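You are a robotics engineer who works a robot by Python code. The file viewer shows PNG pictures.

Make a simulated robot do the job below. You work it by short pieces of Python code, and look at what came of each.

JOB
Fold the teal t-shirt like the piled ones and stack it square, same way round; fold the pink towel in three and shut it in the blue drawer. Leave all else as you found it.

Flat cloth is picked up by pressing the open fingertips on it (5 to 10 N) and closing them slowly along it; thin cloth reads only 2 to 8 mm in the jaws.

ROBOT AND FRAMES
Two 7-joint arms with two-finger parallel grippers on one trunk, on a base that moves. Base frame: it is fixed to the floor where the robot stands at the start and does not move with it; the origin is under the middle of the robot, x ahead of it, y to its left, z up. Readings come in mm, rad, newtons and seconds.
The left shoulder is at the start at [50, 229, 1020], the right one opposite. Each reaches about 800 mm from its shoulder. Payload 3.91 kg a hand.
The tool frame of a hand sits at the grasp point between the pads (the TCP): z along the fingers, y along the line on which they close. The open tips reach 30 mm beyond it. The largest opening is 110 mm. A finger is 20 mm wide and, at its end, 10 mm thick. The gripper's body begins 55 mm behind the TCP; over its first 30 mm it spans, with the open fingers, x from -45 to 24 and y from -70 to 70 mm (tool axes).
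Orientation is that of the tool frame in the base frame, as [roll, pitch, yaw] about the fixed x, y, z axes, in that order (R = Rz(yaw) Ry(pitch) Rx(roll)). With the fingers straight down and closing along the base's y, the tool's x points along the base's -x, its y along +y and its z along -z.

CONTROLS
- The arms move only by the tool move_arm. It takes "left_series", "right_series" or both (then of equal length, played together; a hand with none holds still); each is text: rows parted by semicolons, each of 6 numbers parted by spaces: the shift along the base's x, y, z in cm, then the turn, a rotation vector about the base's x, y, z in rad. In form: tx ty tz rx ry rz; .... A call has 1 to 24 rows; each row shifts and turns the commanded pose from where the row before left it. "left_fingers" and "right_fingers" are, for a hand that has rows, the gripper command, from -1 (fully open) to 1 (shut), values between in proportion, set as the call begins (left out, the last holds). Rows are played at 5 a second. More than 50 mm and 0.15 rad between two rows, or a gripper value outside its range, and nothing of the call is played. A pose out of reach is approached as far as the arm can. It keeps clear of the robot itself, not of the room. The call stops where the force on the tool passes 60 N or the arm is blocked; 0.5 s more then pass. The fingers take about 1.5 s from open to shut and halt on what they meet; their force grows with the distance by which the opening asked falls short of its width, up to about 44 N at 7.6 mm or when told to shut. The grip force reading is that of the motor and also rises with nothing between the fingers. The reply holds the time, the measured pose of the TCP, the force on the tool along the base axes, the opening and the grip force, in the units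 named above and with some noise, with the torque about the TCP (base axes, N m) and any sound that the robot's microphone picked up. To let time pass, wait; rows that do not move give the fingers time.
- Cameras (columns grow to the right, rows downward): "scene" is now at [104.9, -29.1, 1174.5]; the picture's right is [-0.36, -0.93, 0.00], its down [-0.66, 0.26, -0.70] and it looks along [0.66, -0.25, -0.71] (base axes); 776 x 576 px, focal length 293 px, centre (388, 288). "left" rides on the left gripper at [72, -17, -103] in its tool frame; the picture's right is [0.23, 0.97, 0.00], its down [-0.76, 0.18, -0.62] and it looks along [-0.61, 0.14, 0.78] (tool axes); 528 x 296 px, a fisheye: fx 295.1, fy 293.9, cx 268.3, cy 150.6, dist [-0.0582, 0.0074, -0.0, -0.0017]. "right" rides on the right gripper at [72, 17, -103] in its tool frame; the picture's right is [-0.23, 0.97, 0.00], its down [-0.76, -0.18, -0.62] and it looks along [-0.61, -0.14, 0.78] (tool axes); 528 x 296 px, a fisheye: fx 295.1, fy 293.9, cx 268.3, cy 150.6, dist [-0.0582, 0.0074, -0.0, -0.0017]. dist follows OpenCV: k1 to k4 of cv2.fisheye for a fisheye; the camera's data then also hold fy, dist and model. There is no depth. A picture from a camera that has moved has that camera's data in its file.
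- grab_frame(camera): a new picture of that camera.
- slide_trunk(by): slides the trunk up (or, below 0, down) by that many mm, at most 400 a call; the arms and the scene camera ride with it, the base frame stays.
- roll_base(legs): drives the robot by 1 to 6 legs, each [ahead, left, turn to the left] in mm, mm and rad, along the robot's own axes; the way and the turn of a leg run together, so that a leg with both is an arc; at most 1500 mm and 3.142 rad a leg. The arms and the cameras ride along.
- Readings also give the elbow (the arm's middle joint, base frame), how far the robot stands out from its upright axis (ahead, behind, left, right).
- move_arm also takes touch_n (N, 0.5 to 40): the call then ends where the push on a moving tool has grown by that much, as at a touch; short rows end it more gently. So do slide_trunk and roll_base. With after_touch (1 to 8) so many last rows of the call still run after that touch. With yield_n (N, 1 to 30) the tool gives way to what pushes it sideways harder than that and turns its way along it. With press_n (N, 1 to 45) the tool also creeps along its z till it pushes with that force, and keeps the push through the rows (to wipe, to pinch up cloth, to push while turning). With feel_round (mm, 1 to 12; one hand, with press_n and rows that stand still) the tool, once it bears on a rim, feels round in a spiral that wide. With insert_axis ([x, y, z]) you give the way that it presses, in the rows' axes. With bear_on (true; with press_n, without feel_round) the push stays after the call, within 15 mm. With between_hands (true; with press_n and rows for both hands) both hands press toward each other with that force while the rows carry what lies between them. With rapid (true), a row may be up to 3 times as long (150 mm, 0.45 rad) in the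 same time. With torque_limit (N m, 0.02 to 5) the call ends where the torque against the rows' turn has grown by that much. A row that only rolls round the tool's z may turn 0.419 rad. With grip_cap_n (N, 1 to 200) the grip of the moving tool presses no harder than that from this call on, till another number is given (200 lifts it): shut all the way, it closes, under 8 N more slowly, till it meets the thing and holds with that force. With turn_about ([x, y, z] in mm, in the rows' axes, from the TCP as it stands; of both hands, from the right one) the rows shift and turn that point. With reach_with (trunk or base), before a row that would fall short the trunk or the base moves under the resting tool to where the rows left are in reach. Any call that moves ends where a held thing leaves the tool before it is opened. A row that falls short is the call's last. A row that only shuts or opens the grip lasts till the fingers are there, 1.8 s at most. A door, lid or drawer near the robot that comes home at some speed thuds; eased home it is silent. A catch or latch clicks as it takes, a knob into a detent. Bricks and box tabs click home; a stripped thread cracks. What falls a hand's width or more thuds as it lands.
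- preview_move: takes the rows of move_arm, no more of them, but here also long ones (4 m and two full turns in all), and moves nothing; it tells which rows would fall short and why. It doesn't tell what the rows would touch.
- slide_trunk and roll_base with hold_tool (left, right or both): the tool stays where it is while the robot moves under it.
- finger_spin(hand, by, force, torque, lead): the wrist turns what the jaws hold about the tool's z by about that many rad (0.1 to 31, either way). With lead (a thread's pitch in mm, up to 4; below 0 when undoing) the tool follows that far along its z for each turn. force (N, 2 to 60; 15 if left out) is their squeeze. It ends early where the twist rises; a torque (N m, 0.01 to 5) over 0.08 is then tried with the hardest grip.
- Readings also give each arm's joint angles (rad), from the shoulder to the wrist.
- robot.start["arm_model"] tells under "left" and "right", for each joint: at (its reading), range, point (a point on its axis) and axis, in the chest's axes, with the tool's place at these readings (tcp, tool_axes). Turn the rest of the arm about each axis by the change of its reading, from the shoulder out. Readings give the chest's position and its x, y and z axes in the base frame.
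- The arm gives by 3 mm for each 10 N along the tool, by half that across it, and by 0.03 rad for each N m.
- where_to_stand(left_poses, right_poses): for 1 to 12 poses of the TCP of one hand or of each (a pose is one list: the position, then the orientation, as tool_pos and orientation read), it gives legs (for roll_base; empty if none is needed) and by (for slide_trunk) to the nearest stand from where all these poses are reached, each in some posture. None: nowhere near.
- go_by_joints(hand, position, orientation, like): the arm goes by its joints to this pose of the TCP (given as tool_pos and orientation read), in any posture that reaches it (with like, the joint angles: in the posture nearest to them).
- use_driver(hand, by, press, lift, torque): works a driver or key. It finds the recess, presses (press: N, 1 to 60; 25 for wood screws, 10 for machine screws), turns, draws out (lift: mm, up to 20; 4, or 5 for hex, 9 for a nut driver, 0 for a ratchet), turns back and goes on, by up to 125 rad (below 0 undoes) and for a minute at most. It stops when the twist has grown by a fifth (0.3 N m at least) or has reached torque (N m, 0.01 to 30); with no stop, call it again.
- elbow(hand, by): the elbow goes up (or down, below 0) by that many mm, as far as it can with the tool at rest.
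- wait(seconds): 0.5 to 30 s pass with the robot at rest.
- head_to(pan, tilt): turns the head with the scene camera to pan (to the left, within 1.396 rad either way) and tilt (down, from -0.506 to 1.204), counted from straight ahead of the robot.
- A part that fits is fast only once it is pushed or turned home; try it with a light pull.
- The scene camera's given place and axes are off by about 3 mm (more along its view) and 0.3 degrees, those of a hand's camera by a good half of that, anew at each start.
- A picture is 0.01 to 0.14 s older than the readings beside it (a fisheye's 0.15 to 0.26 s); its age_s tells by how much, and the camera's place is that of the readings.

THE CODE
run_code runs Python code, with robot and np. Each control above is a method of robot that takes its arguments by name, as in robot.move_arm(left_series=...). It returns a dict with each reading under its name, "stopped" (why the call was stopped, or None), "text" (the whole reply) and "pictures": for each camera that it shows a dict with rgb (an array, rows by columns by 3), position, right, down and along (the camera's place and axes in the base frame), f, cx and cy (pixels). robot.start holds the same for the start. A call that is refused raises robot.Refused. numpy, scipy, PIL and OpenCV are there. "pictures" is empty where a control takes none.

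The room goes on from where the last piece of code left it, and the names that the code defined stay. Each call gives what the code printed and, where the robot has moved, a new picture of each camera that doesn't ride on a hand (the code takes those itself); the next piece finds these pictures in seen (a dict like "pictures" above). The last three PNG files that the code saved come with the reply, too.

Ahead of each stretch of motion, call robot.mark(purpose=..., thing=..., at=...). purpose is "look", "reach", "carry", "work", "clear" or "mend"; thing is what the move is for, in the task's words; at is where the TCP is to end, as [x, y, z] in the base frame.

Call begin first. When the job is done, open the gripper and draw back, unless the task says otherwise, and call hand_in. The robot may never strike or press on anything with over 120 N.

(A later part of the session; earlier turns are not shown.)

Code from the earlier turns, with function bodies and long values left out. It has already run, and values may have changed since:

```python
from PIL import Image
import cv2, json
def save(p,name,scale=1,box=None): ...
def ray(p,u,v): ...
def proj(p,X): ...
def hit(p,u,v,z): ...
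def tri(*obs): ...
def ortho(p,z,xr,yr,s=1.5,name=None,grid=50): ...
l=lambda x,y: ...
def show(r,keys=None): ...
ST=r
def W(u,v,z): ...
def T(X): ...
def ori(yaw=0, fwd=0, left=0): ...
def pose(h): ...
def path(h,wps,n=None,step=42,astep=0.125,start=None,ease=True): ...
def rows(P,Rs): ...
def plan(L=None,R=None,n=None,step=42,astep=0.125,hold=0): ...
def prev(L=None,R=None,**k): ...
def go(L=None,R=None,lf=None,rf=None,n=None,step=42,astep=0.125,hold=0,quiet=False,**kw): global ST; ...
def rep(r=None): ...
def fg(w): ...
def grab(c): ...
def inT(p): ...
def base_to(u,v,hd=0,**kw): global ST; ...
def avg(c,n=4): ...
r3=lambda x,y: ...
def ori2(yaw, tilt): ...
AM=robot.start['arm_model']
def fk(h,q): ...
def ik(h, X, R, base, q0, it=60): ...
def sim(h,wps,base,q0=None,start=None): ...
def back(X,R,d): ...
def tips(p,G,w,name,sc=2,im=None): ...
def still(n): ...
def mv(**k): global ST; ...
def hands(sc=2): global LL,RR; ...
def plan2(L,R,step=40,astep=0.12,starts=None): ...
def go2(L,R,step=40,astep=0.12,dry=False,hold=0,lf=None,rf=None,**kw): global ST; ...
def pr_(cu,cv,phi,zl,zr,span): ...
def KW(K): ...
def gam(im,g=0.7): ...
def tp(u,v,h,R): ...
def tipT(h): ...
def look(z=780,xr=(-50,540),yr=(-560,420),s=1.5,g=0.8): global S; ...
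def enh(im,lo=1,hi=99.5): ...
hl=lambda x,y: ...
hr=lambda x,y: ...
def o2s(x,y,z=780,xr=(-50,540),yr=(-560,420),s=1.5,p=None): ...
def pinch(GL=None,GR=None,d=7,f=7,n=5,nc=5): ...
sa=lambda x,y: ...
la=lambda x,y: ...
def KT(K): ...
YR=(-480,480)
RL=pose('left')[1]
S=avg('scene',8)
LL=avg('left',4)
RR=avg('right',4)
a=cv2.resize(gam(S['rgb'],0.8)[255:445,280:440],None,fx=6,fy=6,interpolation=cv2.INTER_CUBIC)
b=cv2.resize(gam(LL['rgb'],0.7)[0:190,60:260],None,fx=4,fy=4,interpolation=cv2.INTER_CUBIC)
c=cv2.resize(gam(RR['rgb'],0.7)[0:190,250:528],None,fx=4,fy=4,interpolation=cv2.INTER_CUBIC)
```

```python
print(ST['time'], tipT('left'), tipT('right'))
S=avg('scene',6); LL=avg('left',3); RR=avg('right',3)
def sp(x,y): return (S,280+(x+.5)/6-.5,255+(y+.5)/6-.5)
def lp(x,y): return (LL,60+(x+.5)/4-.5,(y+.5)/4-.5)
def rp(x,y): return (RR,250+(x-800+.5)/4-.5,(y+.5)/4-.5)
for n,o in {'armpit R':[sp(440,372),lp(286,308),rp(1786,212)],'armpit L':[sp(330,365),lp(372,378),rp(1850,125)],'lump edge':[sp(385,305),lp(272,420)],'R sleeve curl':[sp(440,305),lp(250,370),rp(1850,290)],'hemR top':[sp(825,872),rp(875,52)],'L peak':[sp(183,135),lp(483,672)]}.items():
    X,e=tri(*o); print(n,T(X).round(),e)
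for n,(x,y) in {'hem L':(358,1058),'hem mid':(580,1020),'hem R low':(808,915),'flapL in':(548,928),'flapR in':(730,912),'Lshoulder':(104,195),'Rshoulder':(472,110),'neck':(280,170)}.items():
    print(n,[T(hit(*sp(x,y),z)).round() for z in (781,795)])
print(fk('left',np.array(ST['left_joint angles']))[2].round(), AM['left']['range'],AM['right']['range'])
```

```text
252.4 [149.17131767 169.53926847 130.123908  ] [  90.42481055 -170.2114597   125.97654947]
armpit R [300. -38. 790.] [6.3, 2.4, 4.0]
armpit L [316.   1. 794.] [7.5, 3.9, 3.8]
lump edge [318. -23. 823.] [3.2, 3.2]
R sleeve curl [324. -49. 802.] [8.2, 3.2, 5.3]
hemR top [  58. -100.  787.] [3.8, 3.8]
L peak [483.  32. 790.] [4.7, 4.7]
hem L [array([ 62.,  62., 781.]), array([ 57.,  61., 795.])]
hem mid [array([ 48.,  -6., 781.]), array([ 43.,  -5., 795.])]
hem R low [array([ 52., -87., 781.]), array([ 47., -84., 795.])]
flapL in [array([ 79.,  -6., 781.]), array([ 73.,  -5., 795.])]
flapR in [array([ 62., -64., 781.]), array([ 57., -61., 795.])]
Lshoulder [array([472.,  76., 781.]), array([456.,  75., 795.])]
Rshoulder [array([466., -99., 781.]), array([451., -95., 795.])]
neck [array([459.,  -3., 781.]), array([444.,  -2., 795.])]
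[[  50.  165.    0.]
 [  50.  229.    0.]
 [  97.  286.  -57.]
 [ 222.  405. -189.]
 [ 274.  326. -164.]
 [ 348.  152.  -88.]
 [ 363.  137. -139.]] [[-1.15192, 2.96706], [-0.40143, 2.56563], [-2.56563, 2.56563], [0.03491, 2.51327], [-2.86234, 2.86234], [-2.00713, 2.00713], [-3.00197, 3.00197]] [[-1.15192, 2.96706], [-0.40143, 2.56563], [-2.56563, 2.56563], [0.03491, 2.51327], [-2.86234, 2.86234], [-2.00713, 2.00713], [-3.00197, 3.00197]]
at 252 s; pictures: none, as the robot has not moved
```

```python
robot.mark(purpose='reach',thing='teal t-shirt sleeves',at=list(W(330,-60,890)))
Rs_=ori2(-130,-52)
sim('right',[tp(220,-200,115,ori2(-100,-40)),tp(335,-65,85,Rs_),tp(365,-15,12,Rs_)],(-244,-16,0,1200))
base_to(-244,-16)
r=go(None,[tp(220,-200,115,ori2(-100,-40)),tp(335,-65,85,Rs_)],rf=fg(30))
hands(); look(790,(-30,540),YR)
```

```text
right [ 217. -218.  916.] err (0.1, 0.0) q [ 0.88  1.04 -1.12  1.74 -1.38  1.   -0.94] elb [ -54. -502. 1097.] wr [ 196. -339. 1062.]
right [320. -83. 882.] err (0, 0) q [ 0.87  0.61 -1.2   1.54 -2.08  0.58 -0.06] elb [  13. -408. 1035.] wr [ 224. -197.  999.]
right [350. -33. 809.] err (0, 0) q [ 0.86  0.35 -1.27  1.15 -1.98  0.43 -0.25] elb [  35. -335. 1010.] wr [ 254. -147.  926.]
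base [-243.2  -12.6    0. ] 0.005 [450.0, 300.0, 480.0, 580.0]
t 254.2 stopped: None
  left T [154.9  87.9 936.1] F [0.1, 0.3, 0.3] w 29.7 g 0.0 elb [ -22.  390. 1012.] q [ 0.69  0.65 -0.9   2.16  0.88 -1.6   1.13]
  right T [ 110.3 -270.6  930.6] F [0.4, -0.4, 0.1] w 26.4 g 0.0 elb [ -82. -527. 1135.] q [ 0.97  1.2  -1.19  1.97 -1.4   1.4  -1.41]
t 256.9 stopped: None
  left T [154.8  87.3 936.3] F [0.1, 0.2, 0.3] w 29.7 g 0.1 elb [ -22.  390. 1012.] q [ 0.69  0.65 -0.9   2.16  0.88 -1.6   1.13]
  right T [320.4 -82.8 881.8] F [2.0, 2.2, 0.2] w 30.4 g 0.1 elb [  12. -407. 1034.] q [ 0.86  0.61 -1.18  1.54 -2.08  0.58 -0.06]
at 257 s; pictures: scene, h.png, o.png
```

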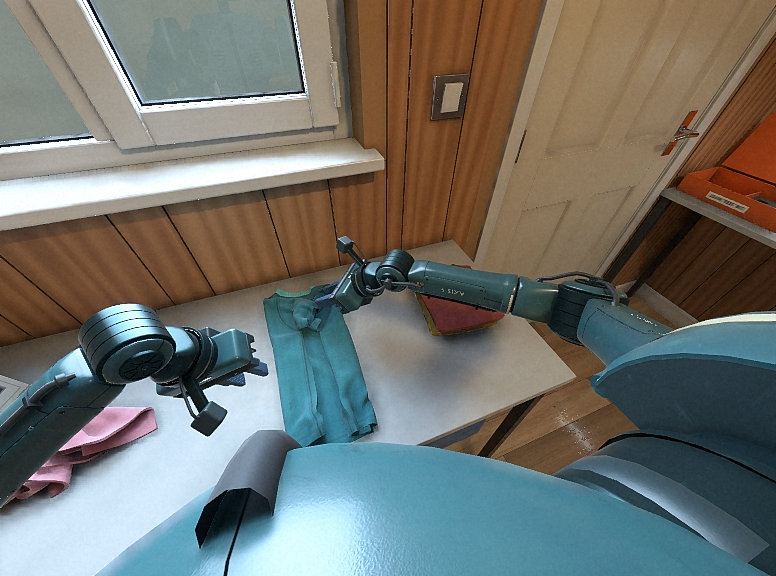

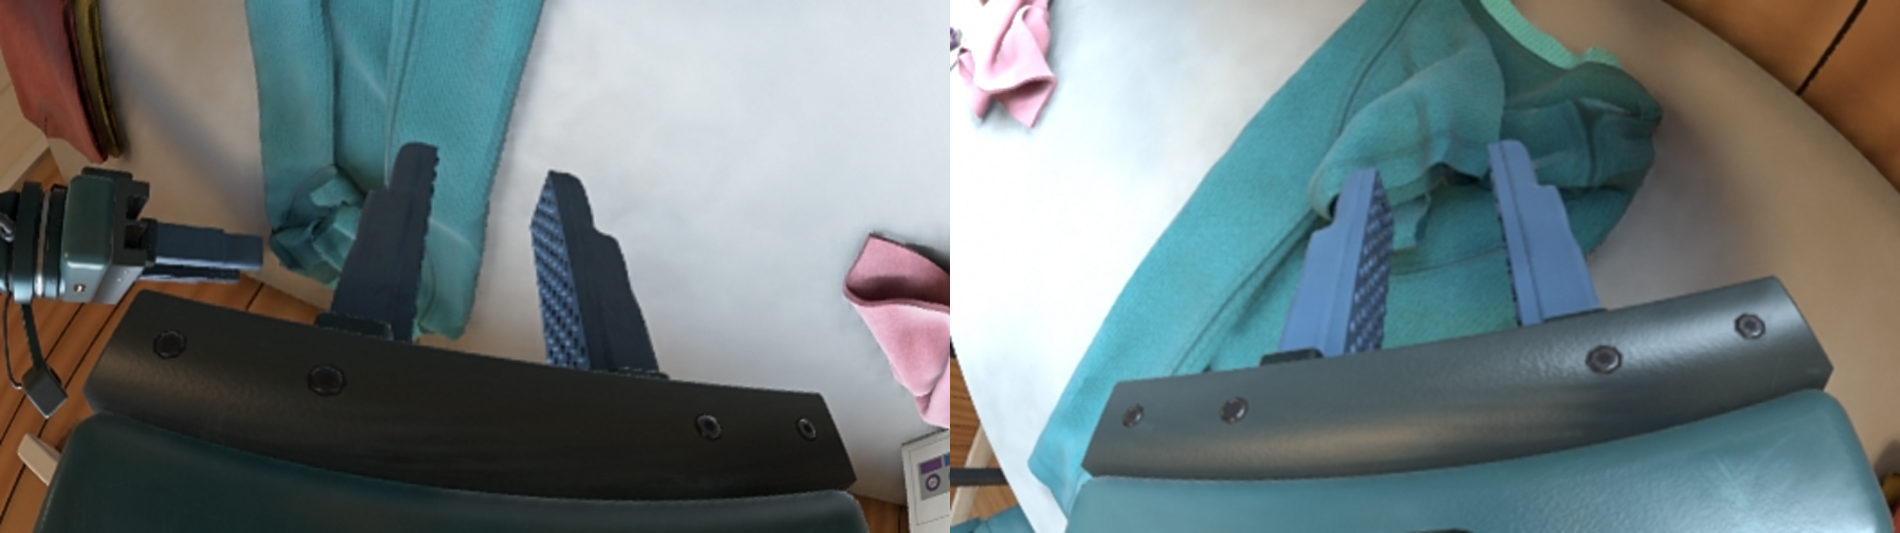

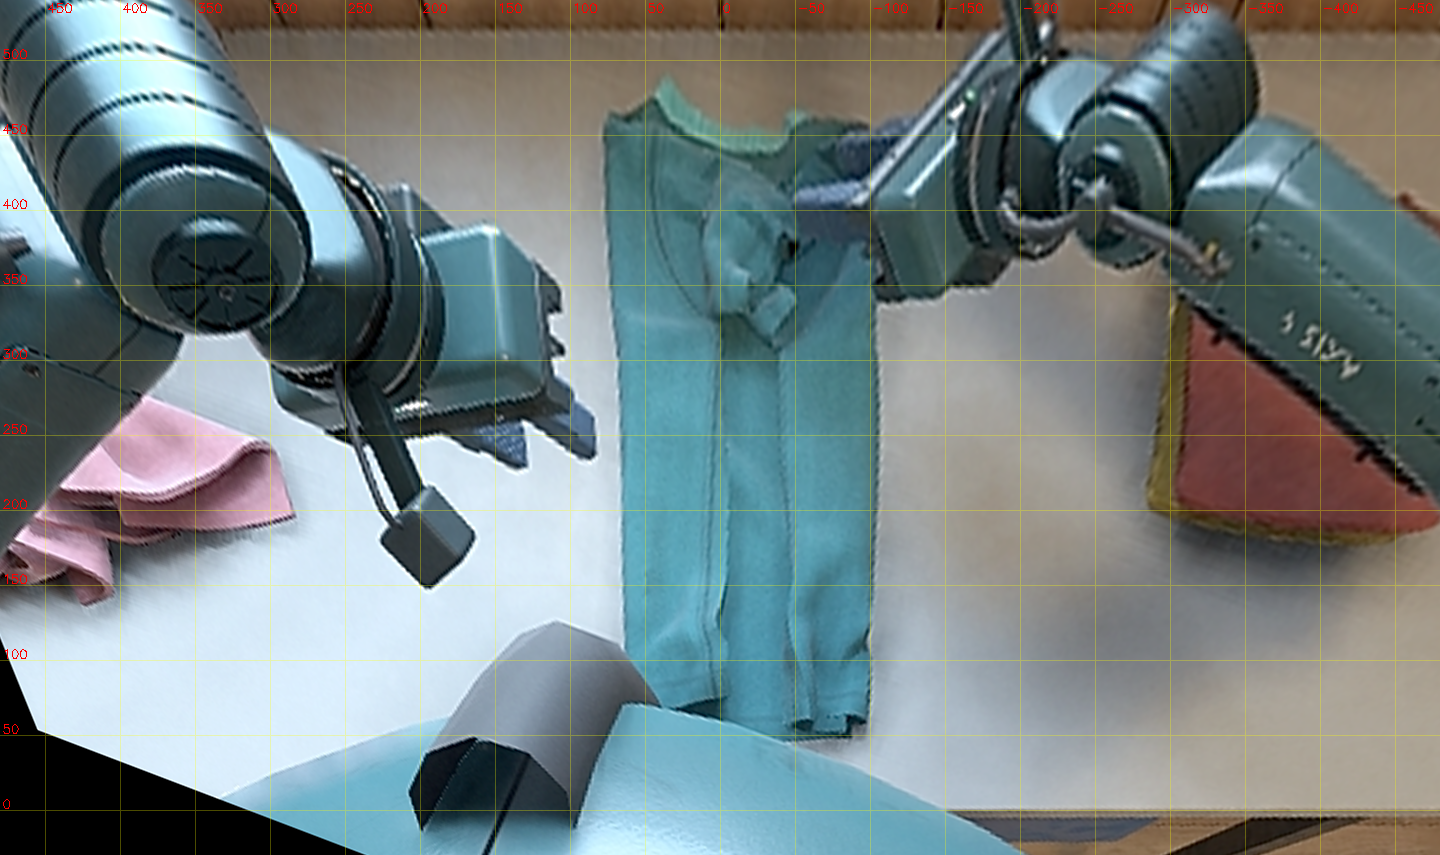

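```python
robot.mark(purpose='work',thing='teal t-shirt sleeves',at=list(W(345,-30,805)))
Rs_=ori2(-115,-54)
r=go(None,[tp(350,-12,55,Rs_),tp(352,-12,18,Rs_)],step=25)
r=go(None,[tp(351,-18,2,Rs_)],step=3,touch_n=7)
print(tipT('right'))
mv(right_series=still(4))
hands()
Image.open('h.png').save('h1.png')
r=go(None,[tp(345,-26,50,Rs_),tp(330,-65,85,ori2(-122,-52))],step=25)
hands(); look(790,(-30,540),YR)
```

```text
t 258.4 stopped: None
  left T [154.9  87.6 936.1] F [0.2, 0.3, 0.3] w 29.7 g 0.0 elb [ -22.  390. 1012.] q [ 0.69  0.65 -0.9   2.16  0.88 -1.6   1.13]
  right T [342.1 -33.7 814.9] F [2.0, 2.0, 1.7] w 30.4 g 0.6 elb [  36. -332. 1010.] q [ 0.85  0.35 -1.17  1.04 -1.45  0.58 -0.98]
t 259.9 stopped: stopped in row 5 (right hand): the force on the tool changed by as much as was asked; the commanded pose now lies on the row's line, as far along as the tool got
  left T [154.6  87.7 936.1] F [0.0, 0.1, 0.3] w 29.7 g 0.1 elb [ -22.  390. 1012.] q [ 0.69  0.65 -0.9   2.16  0.88 -1.6   1.13]
  right T [341.7 -34.1 811.6] F [2.5, 1.9, 4.0] w 30.4 g 0.2 elb [  34. -331. 1007.] q [ 0.84  0.34 -1.16  1.03 -1.44  0.58 -1.01]
[351.70267535 -12.76944233  15.73129927]
t 260.7 stopped: None
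  left T [154.7  87.6 936.2] F [0.1, 0.2, 0.3] w 29.7 g 0.0 elb [ -22.  390. 1012.] q [ 0.69  0.65 -0.9   2.16  0.88 -1.6   1.13]
  right T [341.7 -33.9 811.5] F [2.4, 1.7, 4.3] w 30.4 g 0.5 elb [  35. -331. 1008.] q [ 0.84  0.34 -1.16  1.03 -1.44  0.58 -1.  ]
t 262.0 stopped: None
  left T [154.9  87.9 936. ] F [-0.1, 0.2, 0.4] w 29.7 g 0.1 elb [ -22.  390. 1012.] q [ 0.69  0.65 -0.9   2.16  0.88 -1.6   1.13]
  right T [318.1 -85.  880.2] F [2.3, 1.8, 0.4] w 30.4 g 0.1 elb [  21. -412. 1050.] q [ 0.93  0.63 -1.27  1.48 -1.76  0.56 -0.39]
at 262 s; pictures: scene, h1.png, h.png, o.png
```

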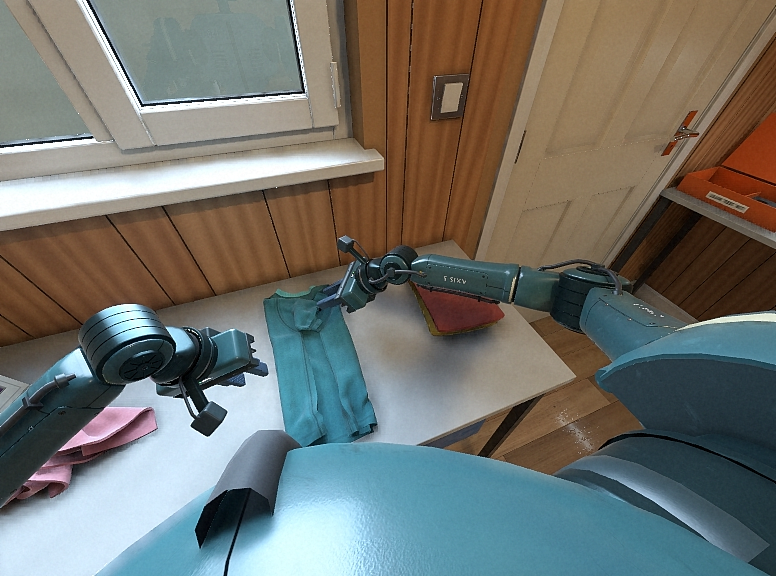

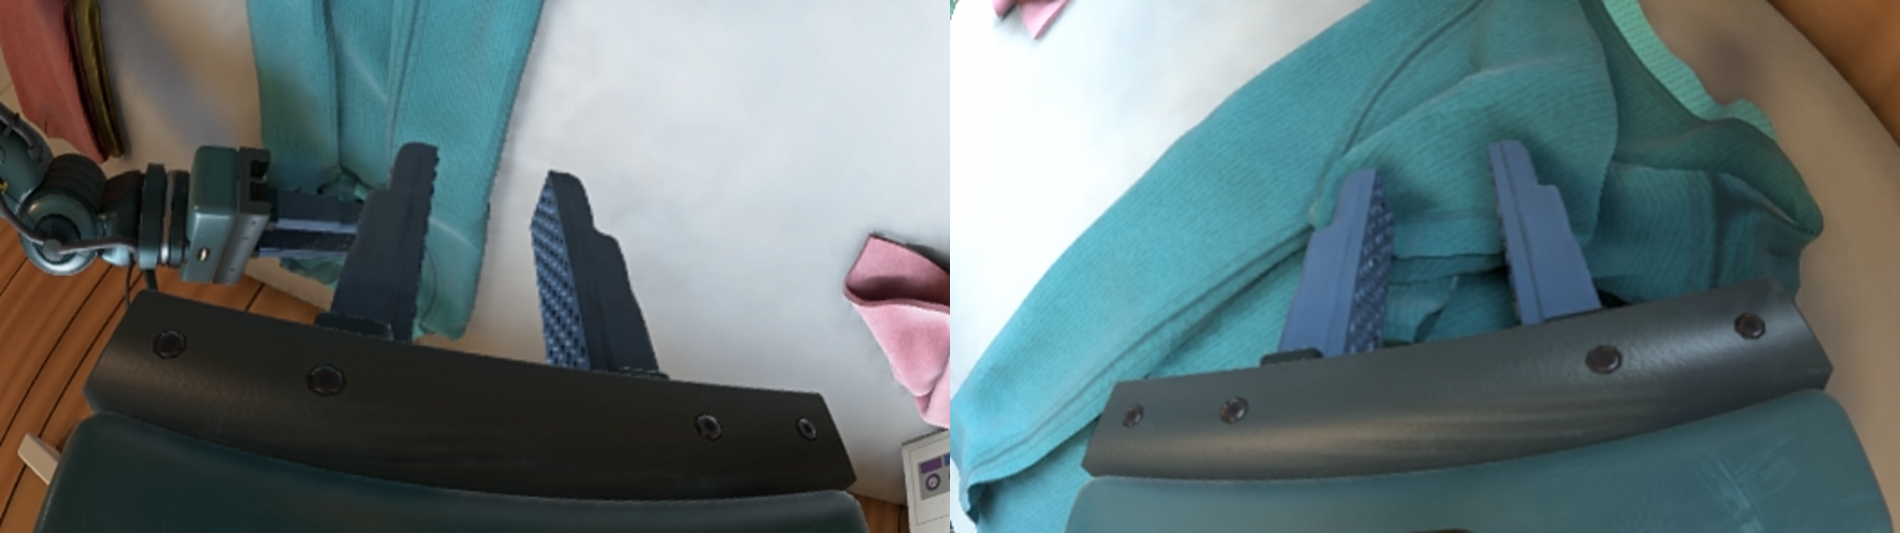

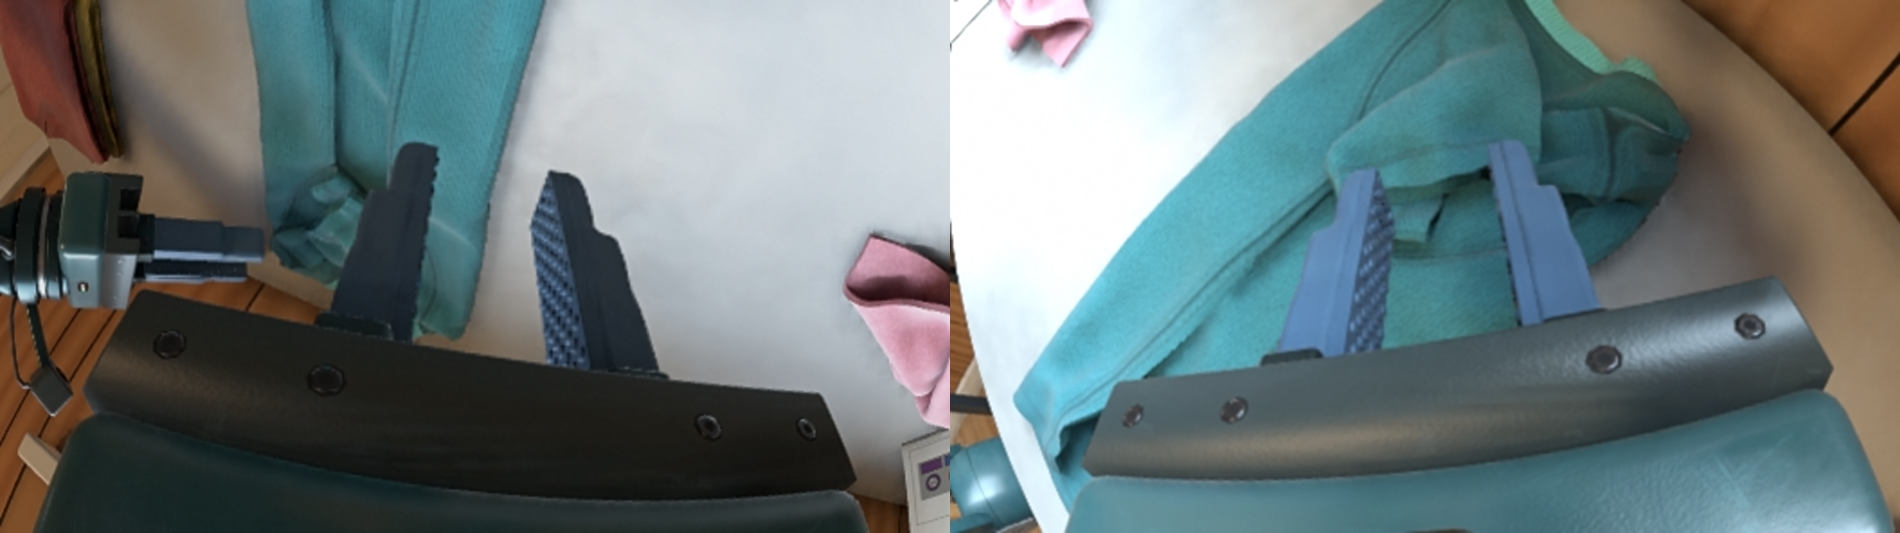

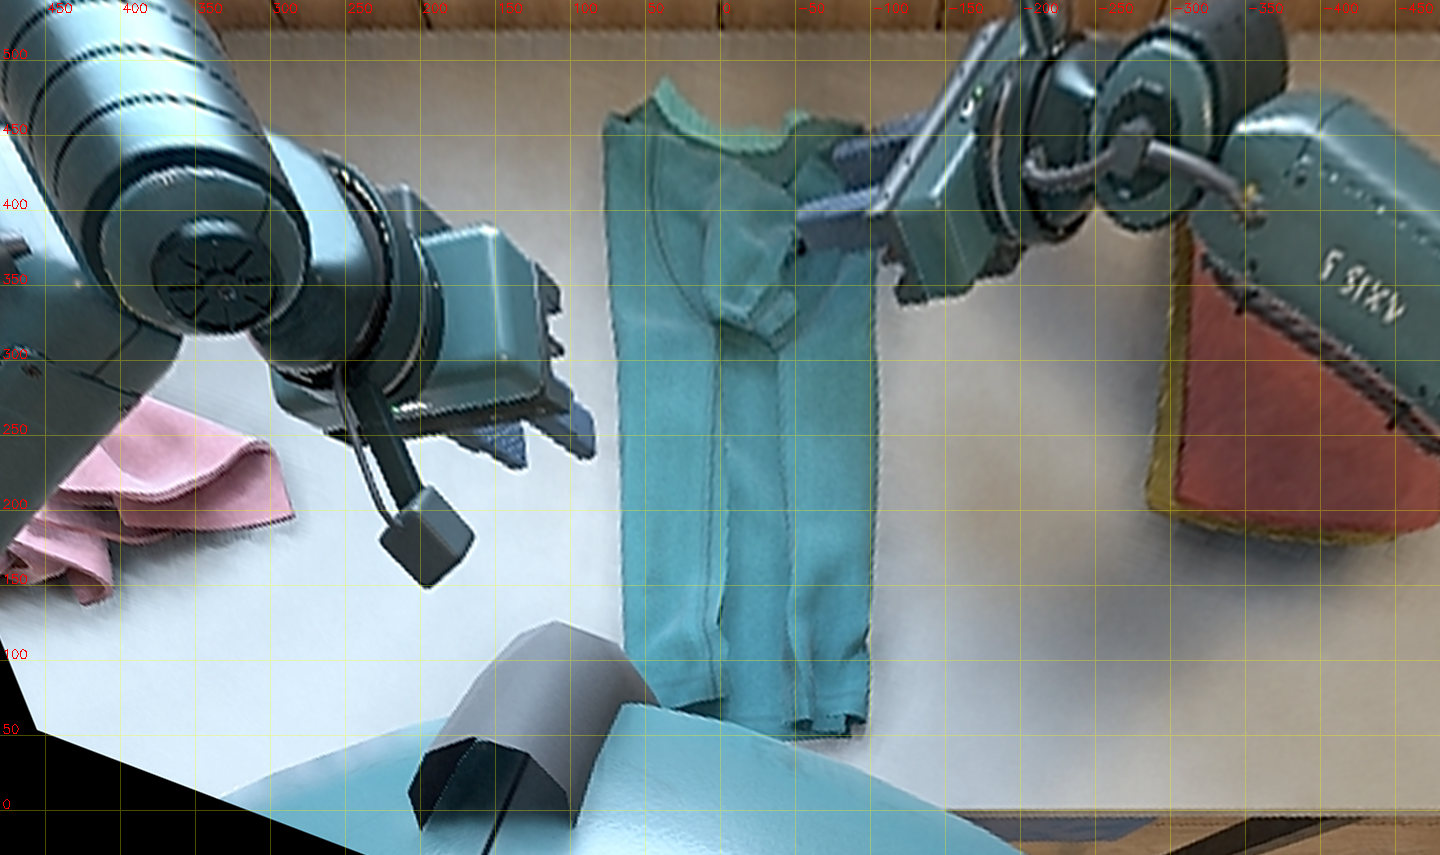

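```python
OL=ori2(90,-20); OR=ori2(-90,-20); B=(-243,-13,0.005,1200)
arc=[(84,0),(70,50),(55,135),(110,155),(170,160),(230,135),(280,90),(312,45)]
sim('left',[tp(110,60,90,ori2(50,-20)),tp(87,46,45,OL)]+[tp(u,46,h,OL) for u,h in arc],B)
sim('right',[tp(200,-95,90,ori2(-105,-35)),tp(80,-83,45,OR)]+[tp(u,-83,h,OR) for u,h in arc],B)
go2([tp(120,66,95,ori2(45,-20)),tp(87,46,45,OL)],[tp(190,-95,90,ori2(-105,-35)),tp(80,-83,45,OR)],dry=True)
```

```text
left [116.  68. 896.] err (0.1, 0.0) q [ 0.59  0.42 -0.76  1.9   1.12 -1.89  1.92] elb [-23. 331. 968.] wr [ 158.  117. 1075.]
left [ 87.  56. 851.] err (0.4, 0.0) q [ 0.29  0.43 -0.71  2.08  0.78 -1.69  2.52] elb [-99. 335. 929.] wr [  87.  121. 1030.]
left [ 84.  56. 806.] err (0, 0) q [ 0.23  0.44 -0.74  2.    0.72 -1.56  2.46] elb [-116.  337.  925.] wr [ 84. 121. 985.]
left [ 70.  56. 856.] err (0, 0) q [ 0.26  0.45 -0.72  2.15  0.77 -1.7   2.55] elb [-108.  339.  928.] wr [  70.  121. 1035.]
left [ 55.  56. 941.] err (0, 0) q [ 0.46  0.47 -0.73  2.33  0.98 -1.88  2.81] elb [-56. 345. 954.] wr [  55.  121. 1120.]
left [110.  56. 961.] err (0, 0) q [ 0.59  0.42 -0.68  2.15  1.05 -1.9   2.73] elb [-21. 332. 970.] wr [ 110.  121. 1140.]
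left [170.  56. 966.] err (0, 0) q [ 0.71  0.37 -0.67  1.93  1.06 -1.87  2.61] elb [  8. 319. 987.] wr [ 170.  121. 1145.]
left [230.  56. 941.] err (0, 0) q [ 0.78  0.33 -0.7   1.66  1.03 -1.78  2.44] elb [ 25. 305. 999.] wr [ 230.  121. 1120.]
left [280.  56. 896.] err (0, 0) q [ 0.82  0.26 -0.73  1.36  0.98 -1.64  2.26] elb [  38.  285. 1005.] wr [ 280.  121. 1075.]
left [312.  56. 851.] err (0, 0) q [ 0.86  0.19 -0.75  1.09  0.96 -1.51  2.11] elb [  47.  263. 1010.] wr [ 312.  121. 1030.]
right [ 196. -111.  893.] err (0, 0) q [ 1.01  0.85 -1.37  1.89 -1.78  0.89 -0.37] elb [  -3. -461. 1087.] wr [ 167. -216. 1048.]
right [ 80. -93. 851.] err (0, 0) q [ 0.99  0.79 -1.55  2.13 -2.05  1.12 -0.22] elb [   5. -446. 1073.] wr [  80. -158. 1030.]
right [ 84. -93. 806.] err (0, 0) q [ 0.92  0.75 -1.59  2.01 -2.11  1.03 -0.27] elb [   0. -438. 1055.] wr [  84. -158.  985.]
right [ 70. -93. 856.] err (0, 0) q [ 0.99  0.8  -1.55  2.17 -2.07  1.13 -0.19] elb [   3. -448. 1073.] wr [  70. -158. 1035.]
right [ 55. -93. 941.] err (0, 0) q [ 1.13  0.83 -1.44  2.35 -1.89  1.29 -0.08] elb [  14. -455. 1107.] wr [  55. -158. 1120.]
right [110. -93. 961.] err (0, 0) q [ 1.21  0.79 -1.39  2.18 -1.75  1.31 -0.22] elb [  28. -447. 1121.] wr [ 110. -158. 1140.]
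right [170. -93. 966.] err (0, 0) q [ 1.25  0.72 -1.36  1.95 -1.67  1.32 -0.38] elb [  44. -430. 1126.] wr [ 170. -158. 1145.]
right [230. -93. 941.] err (0, 0) q [ 1.24  0.62 -1.37  1.68 -1.66  1.3  -0.56] elb [  59. -405. 1117.] wr [ 230. -158. 1120.]
right [280. -93. 896.] err (0, 0) q [ 1.2   0.5  -1.39  1.38 -1.65  1.24 -0.75] elb [  72. -373. 1101.] wr [ 280. -158. 1075.]
right [312. -93. 851.] err (0, 0) q [ 1.15  0.39 -1.4   1.12 -1.64  1.19 -0.92] elb [  79. -340. 1084.] wr [ 312. -158. 1030.]
rows 15 span 149.0 244.0
every row is in reach
at 262 s; pictures: scene
```

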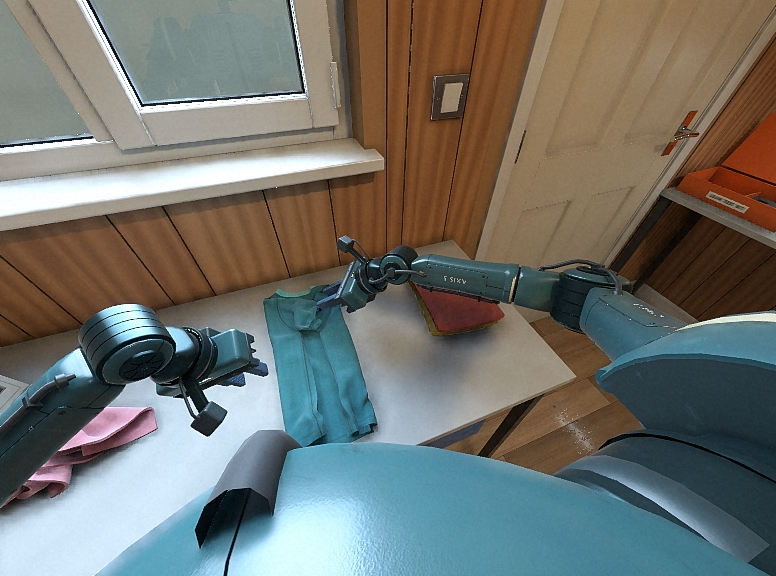

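```python
OL=ori2(90,-22); OR=ori2(-90,-22)
robot.mark(purpose='reach',thing='teal t-shirt hem',at=list(W(80,-83,810)))
r=go2([tp(120,70,95,ori2(45,-22)),tp(87,56,45,OL)],[tp(190,-100,90,ori2(-105,-35)),tp(80,-93,45,OR)],lf=fg(38),rf=fg(38),hold=1)
hands()
GL=tp(87,46,3,OL); GR=tp(80,-83,3,OR)
a=tips(LL,GL,38,None); b=tips(RR,GR,38,None)
Image.fromarray(np.hstack([a,b])).resize((1900,533)).save('h.png')
for p,n in ((LL,'a.png'),(RR,'b.png')):
    q=dict(inT(p)); q['rgb']=gam(p['rgb'],0.8); ortho(q,788,(20,180),(-140,100),3,n,20)
```

```text
rows 16 span 171.0 244.0
t 265.6 stopped: None
  left T [ 87.   66.5 851.1] F [0.0, 0.4, 0.3] w 38.0 g 0.0 elb [-90. 369. 955.] q [ 0.35  0.57 -0.79  2.1   0.89 -1.55  2.56]
  right T [  79.1 -103.6  851.1] F [0.8, 0.2, 0.3] w 38.3 g 0.1 elb [  -7. -459. 1075.] q [ 0.96  0.83 -1.53  2.12 -2.02  1.08 -0.28]
at 266 s; pictures: scene, h.png, a.png, b.png
```

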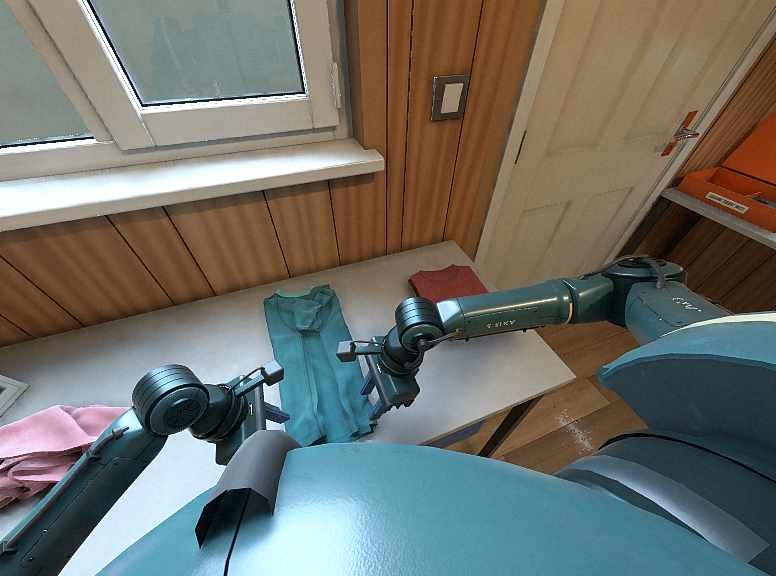

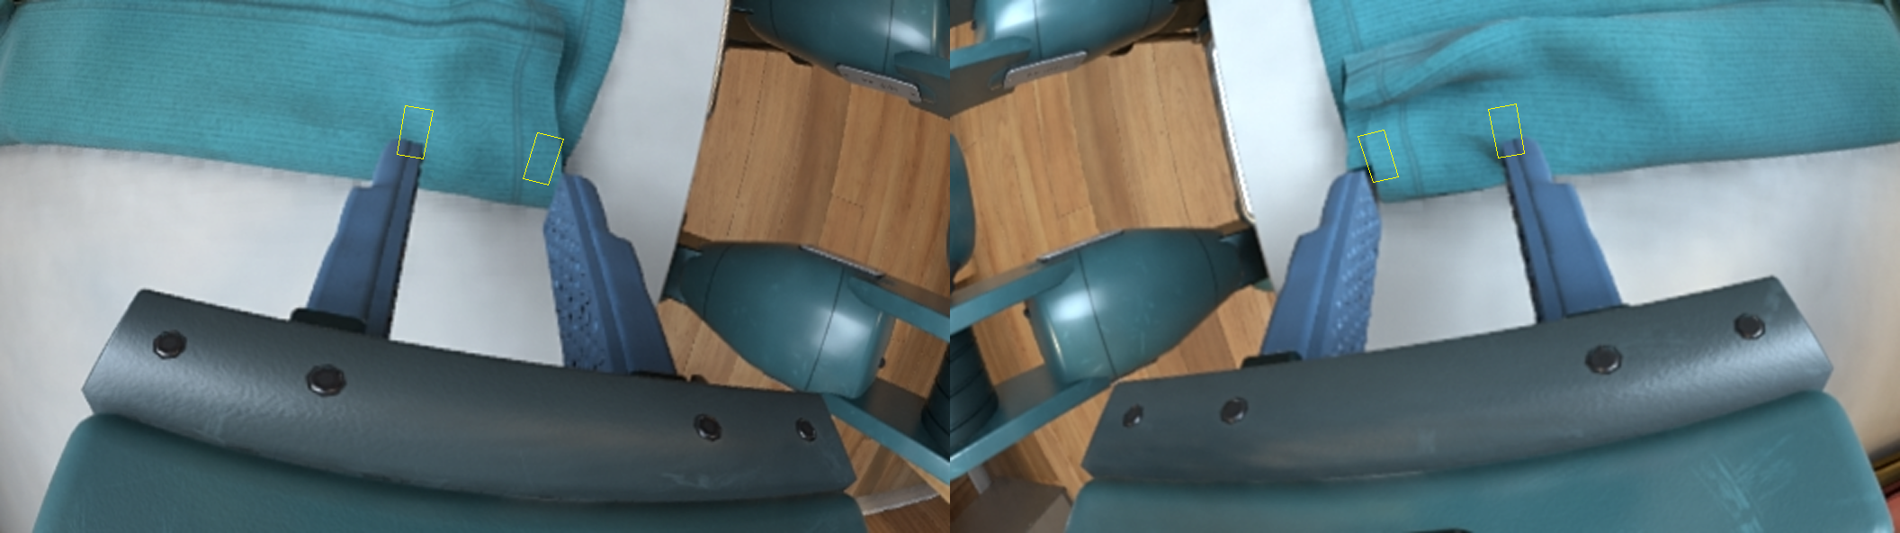

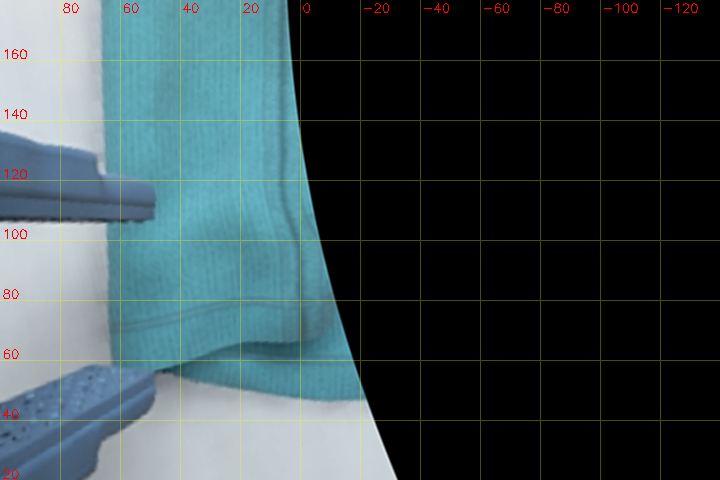

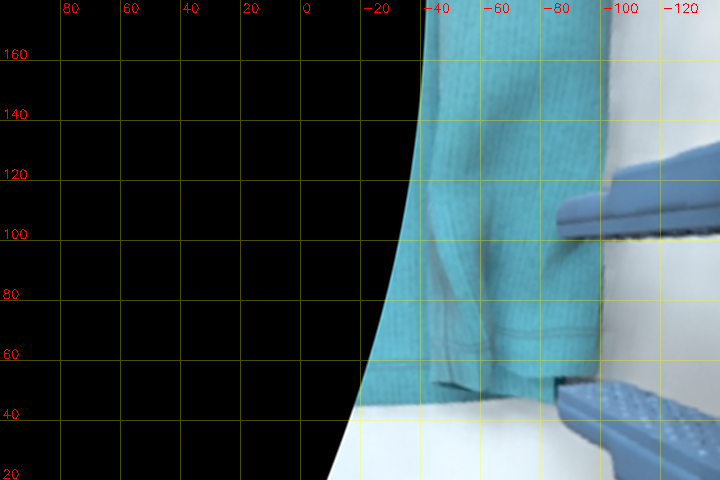

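```python
GL=tp(85,48,3,OL); GR=tp(82,-85,3,OR)
pinch(GL,GR,d=9,f=7)
print(tipT('left'),tipT('right'))
hands()
```

```text
t 268.0 stopped: None
  left T [ 85.4  60.2 813. ] F [0.2, 1.9, 7.1] w 38.0 g 0.1 elb [-101.  363.  947.] q [ 0.3   0.55 -0.82  2.01  0.83 -1.46  2.51]
  right T [ 82.8 -96.5 811.6] F [0.0, -1.6, 8.1] w 38.3 g 0.0 elb [  -8. -447. 1056.] q [ 0.9   0.77 -1.56  2.02 -2.09  1.01 -0.31]
t 270.0 stopped: None
  left T [ 85.4  59.4 812.7] F [-0.4, 0.8, 7.3] w 5.0 g 29.0 elb [-101.  363.  946.] q [ 0.3   0.55 -0.82  2.01  0.83 -1.46  2.51]
  right T [ 82.8 -95.6 811.4] F [1.7, -0.1, 7.2] w 5.3 g 31.0 elb [  -8. -446. 1055.] q [ 0.89  0.77 -1.56  2.02 -2.11  1.01 -0.29]
[85.40033759 48.39868213  6.86665925] [ 83.05618415 -84.76409272   5.51296029]
at 270 s; pictures: scene, h.png
```

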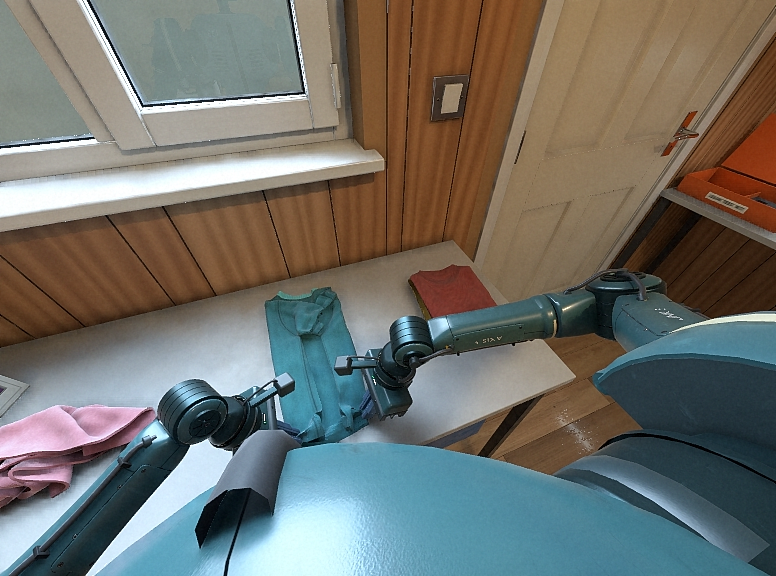

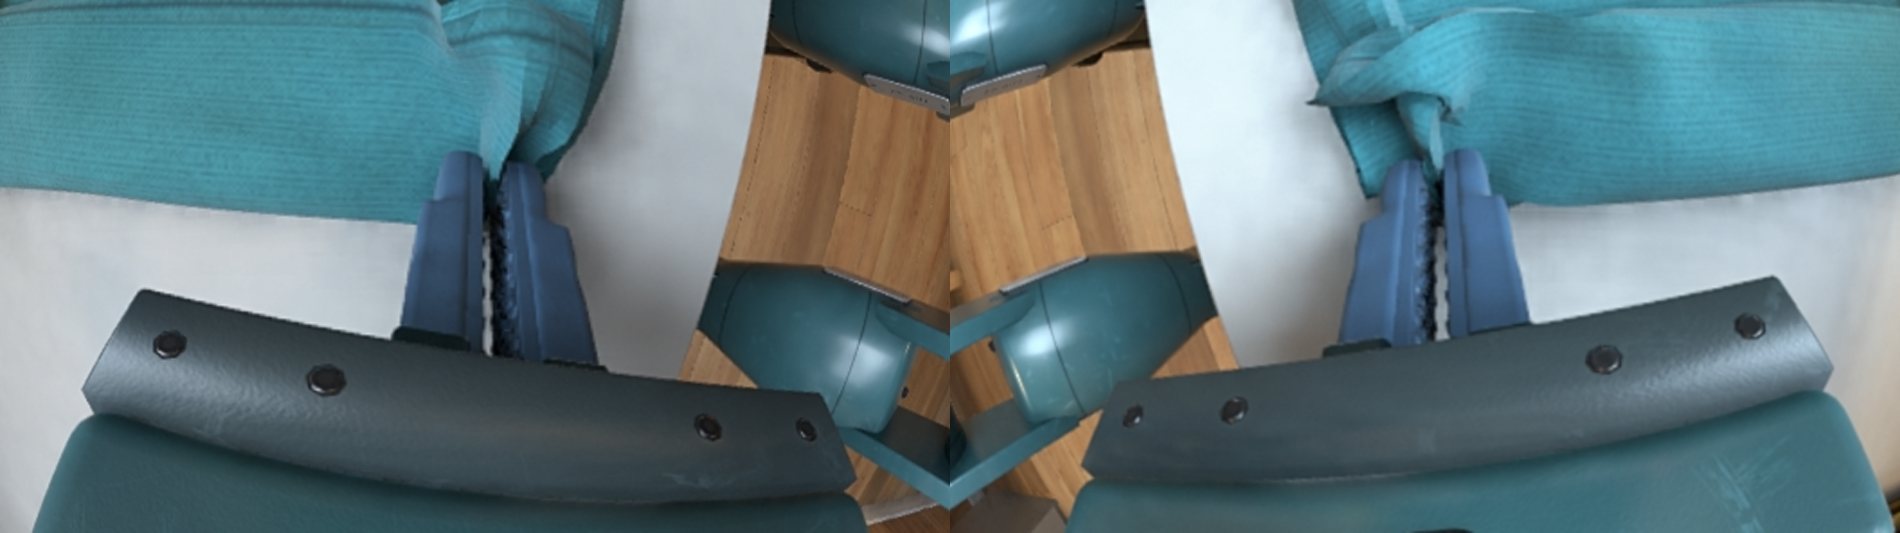

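```python
robot.mark(purpose='work',thing='teal t-shirt',at=list(W(312,-95,851)))
def HH(K): return [tp(u,vl,h,ori2(90,t)) for u,h,vl,vr,t in K],[tp(u,vr,h,ori2(-90,t)) for u,h,vl,vr,t in K]
r=go2(*HH([(72,50,50,-86,-24),(62,100,52,-87,-28),(62,135,53,-87,-30)]),step=20,hold=1)
hands(); look(790,(-30,540),YR)
```

```text
rows 8 span 155.0 169.0
t 271.9 stopped: None
  left T [ 61.4  67.8 936. ] F [0.0, 0.0, 0.1] w 5.0 g 27.8 elb [-90. 382. 963.] q [ 0.35  0.61 -0.62  2.33  1.08 -1.64  2.67]
  right T [  61.2 -102.1  936.4] F [1.0, 0.6, -0.1] w 5.3 g 30.6 elb [ -23. -485. 1103.] q [ 1.02  0.95 -1.38  2.33 -1.85  1.09 -0.25]
at 272 s; pictures: scene, h.png, o.png
```

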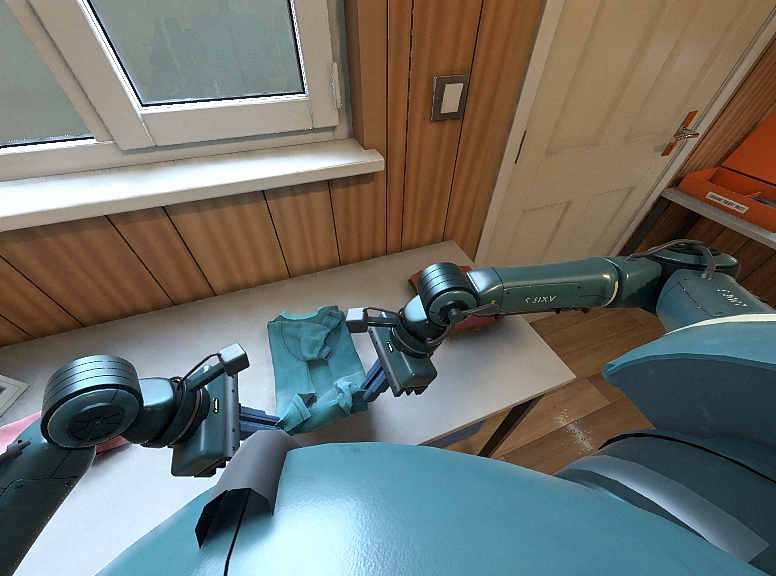

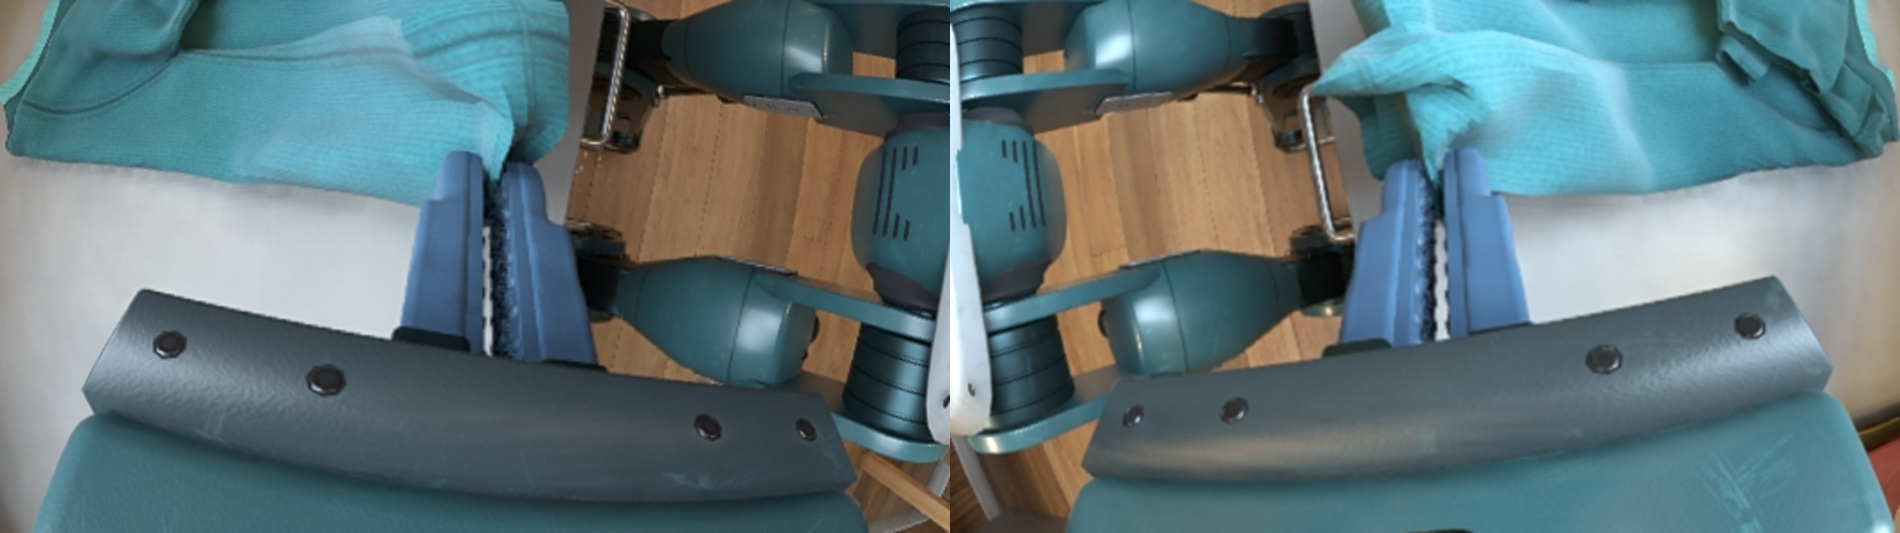

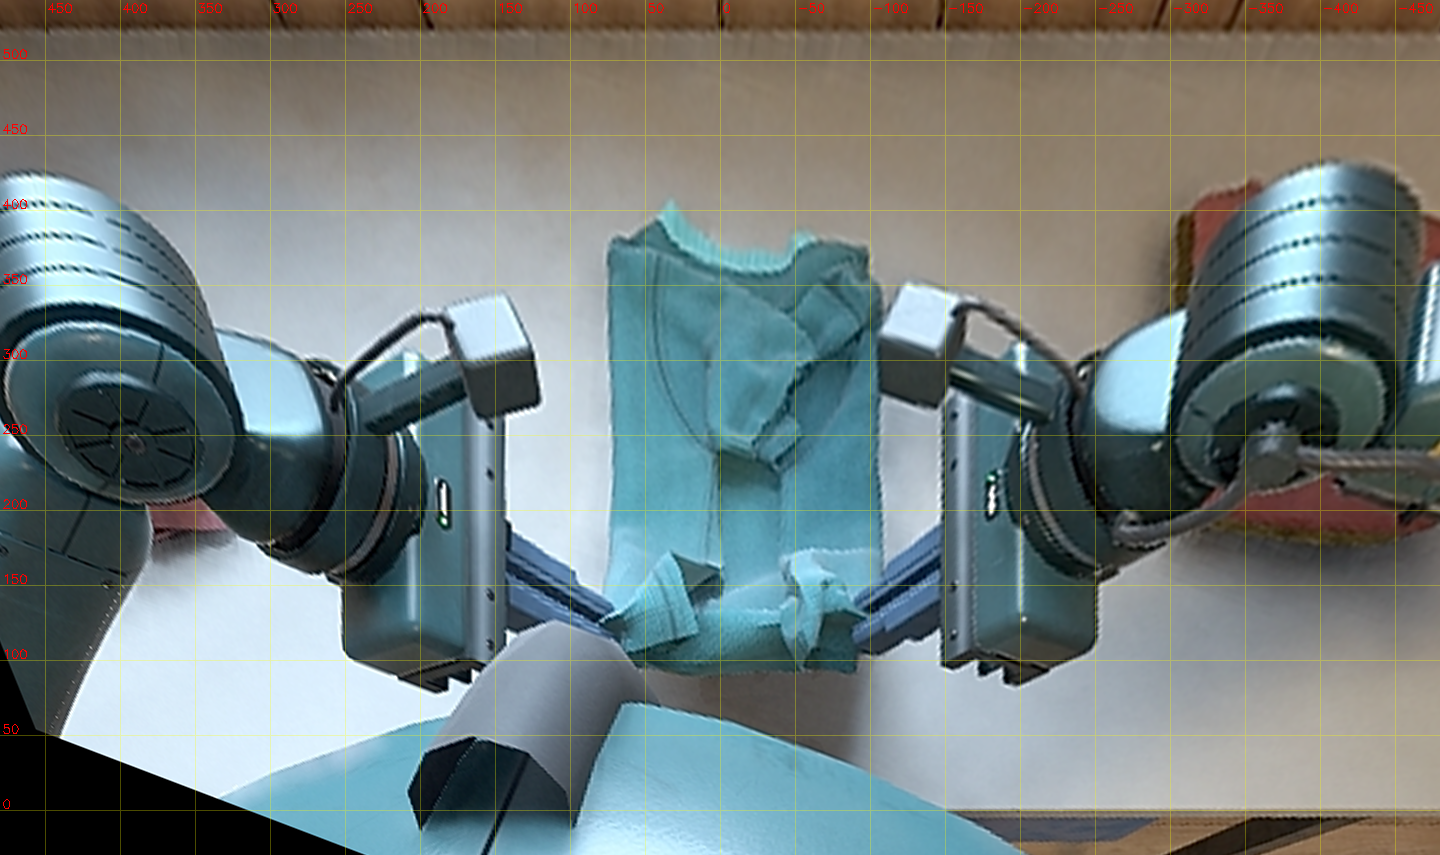

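```python
r=go2(*HH([(120,158,54,-87,-30),(190,165,55,-88,-30),(255,142,55,-88,-30),(305,102,55,-88,-30),(335,65,55,-88,-30)]),step=22,hold=1)
hands(); look(795,(-30,540),YR)
```

```text
rows 16 span 170.0 172.0
t 276.0 stopped: None
  left T [334.9  69.  868.5] F [0.2, 0.2, 0.2] w 5.0 g 28.2 elb [  54.  268. 1021.] q [ 0.89  0.22 -0.67  0.98  1.12 -1.46  1.96]
  right T [ 334.9 -102.7  868.8] F [0.9, 0.7, 0.1] w 5.3 g 30.4 elb [  76. -345. 1082.] q [ 1.14  0.39 -1.3   1.   -1.49  1.17 -1.12]
at 276 s; pictures: scene, h.png, o.png
```

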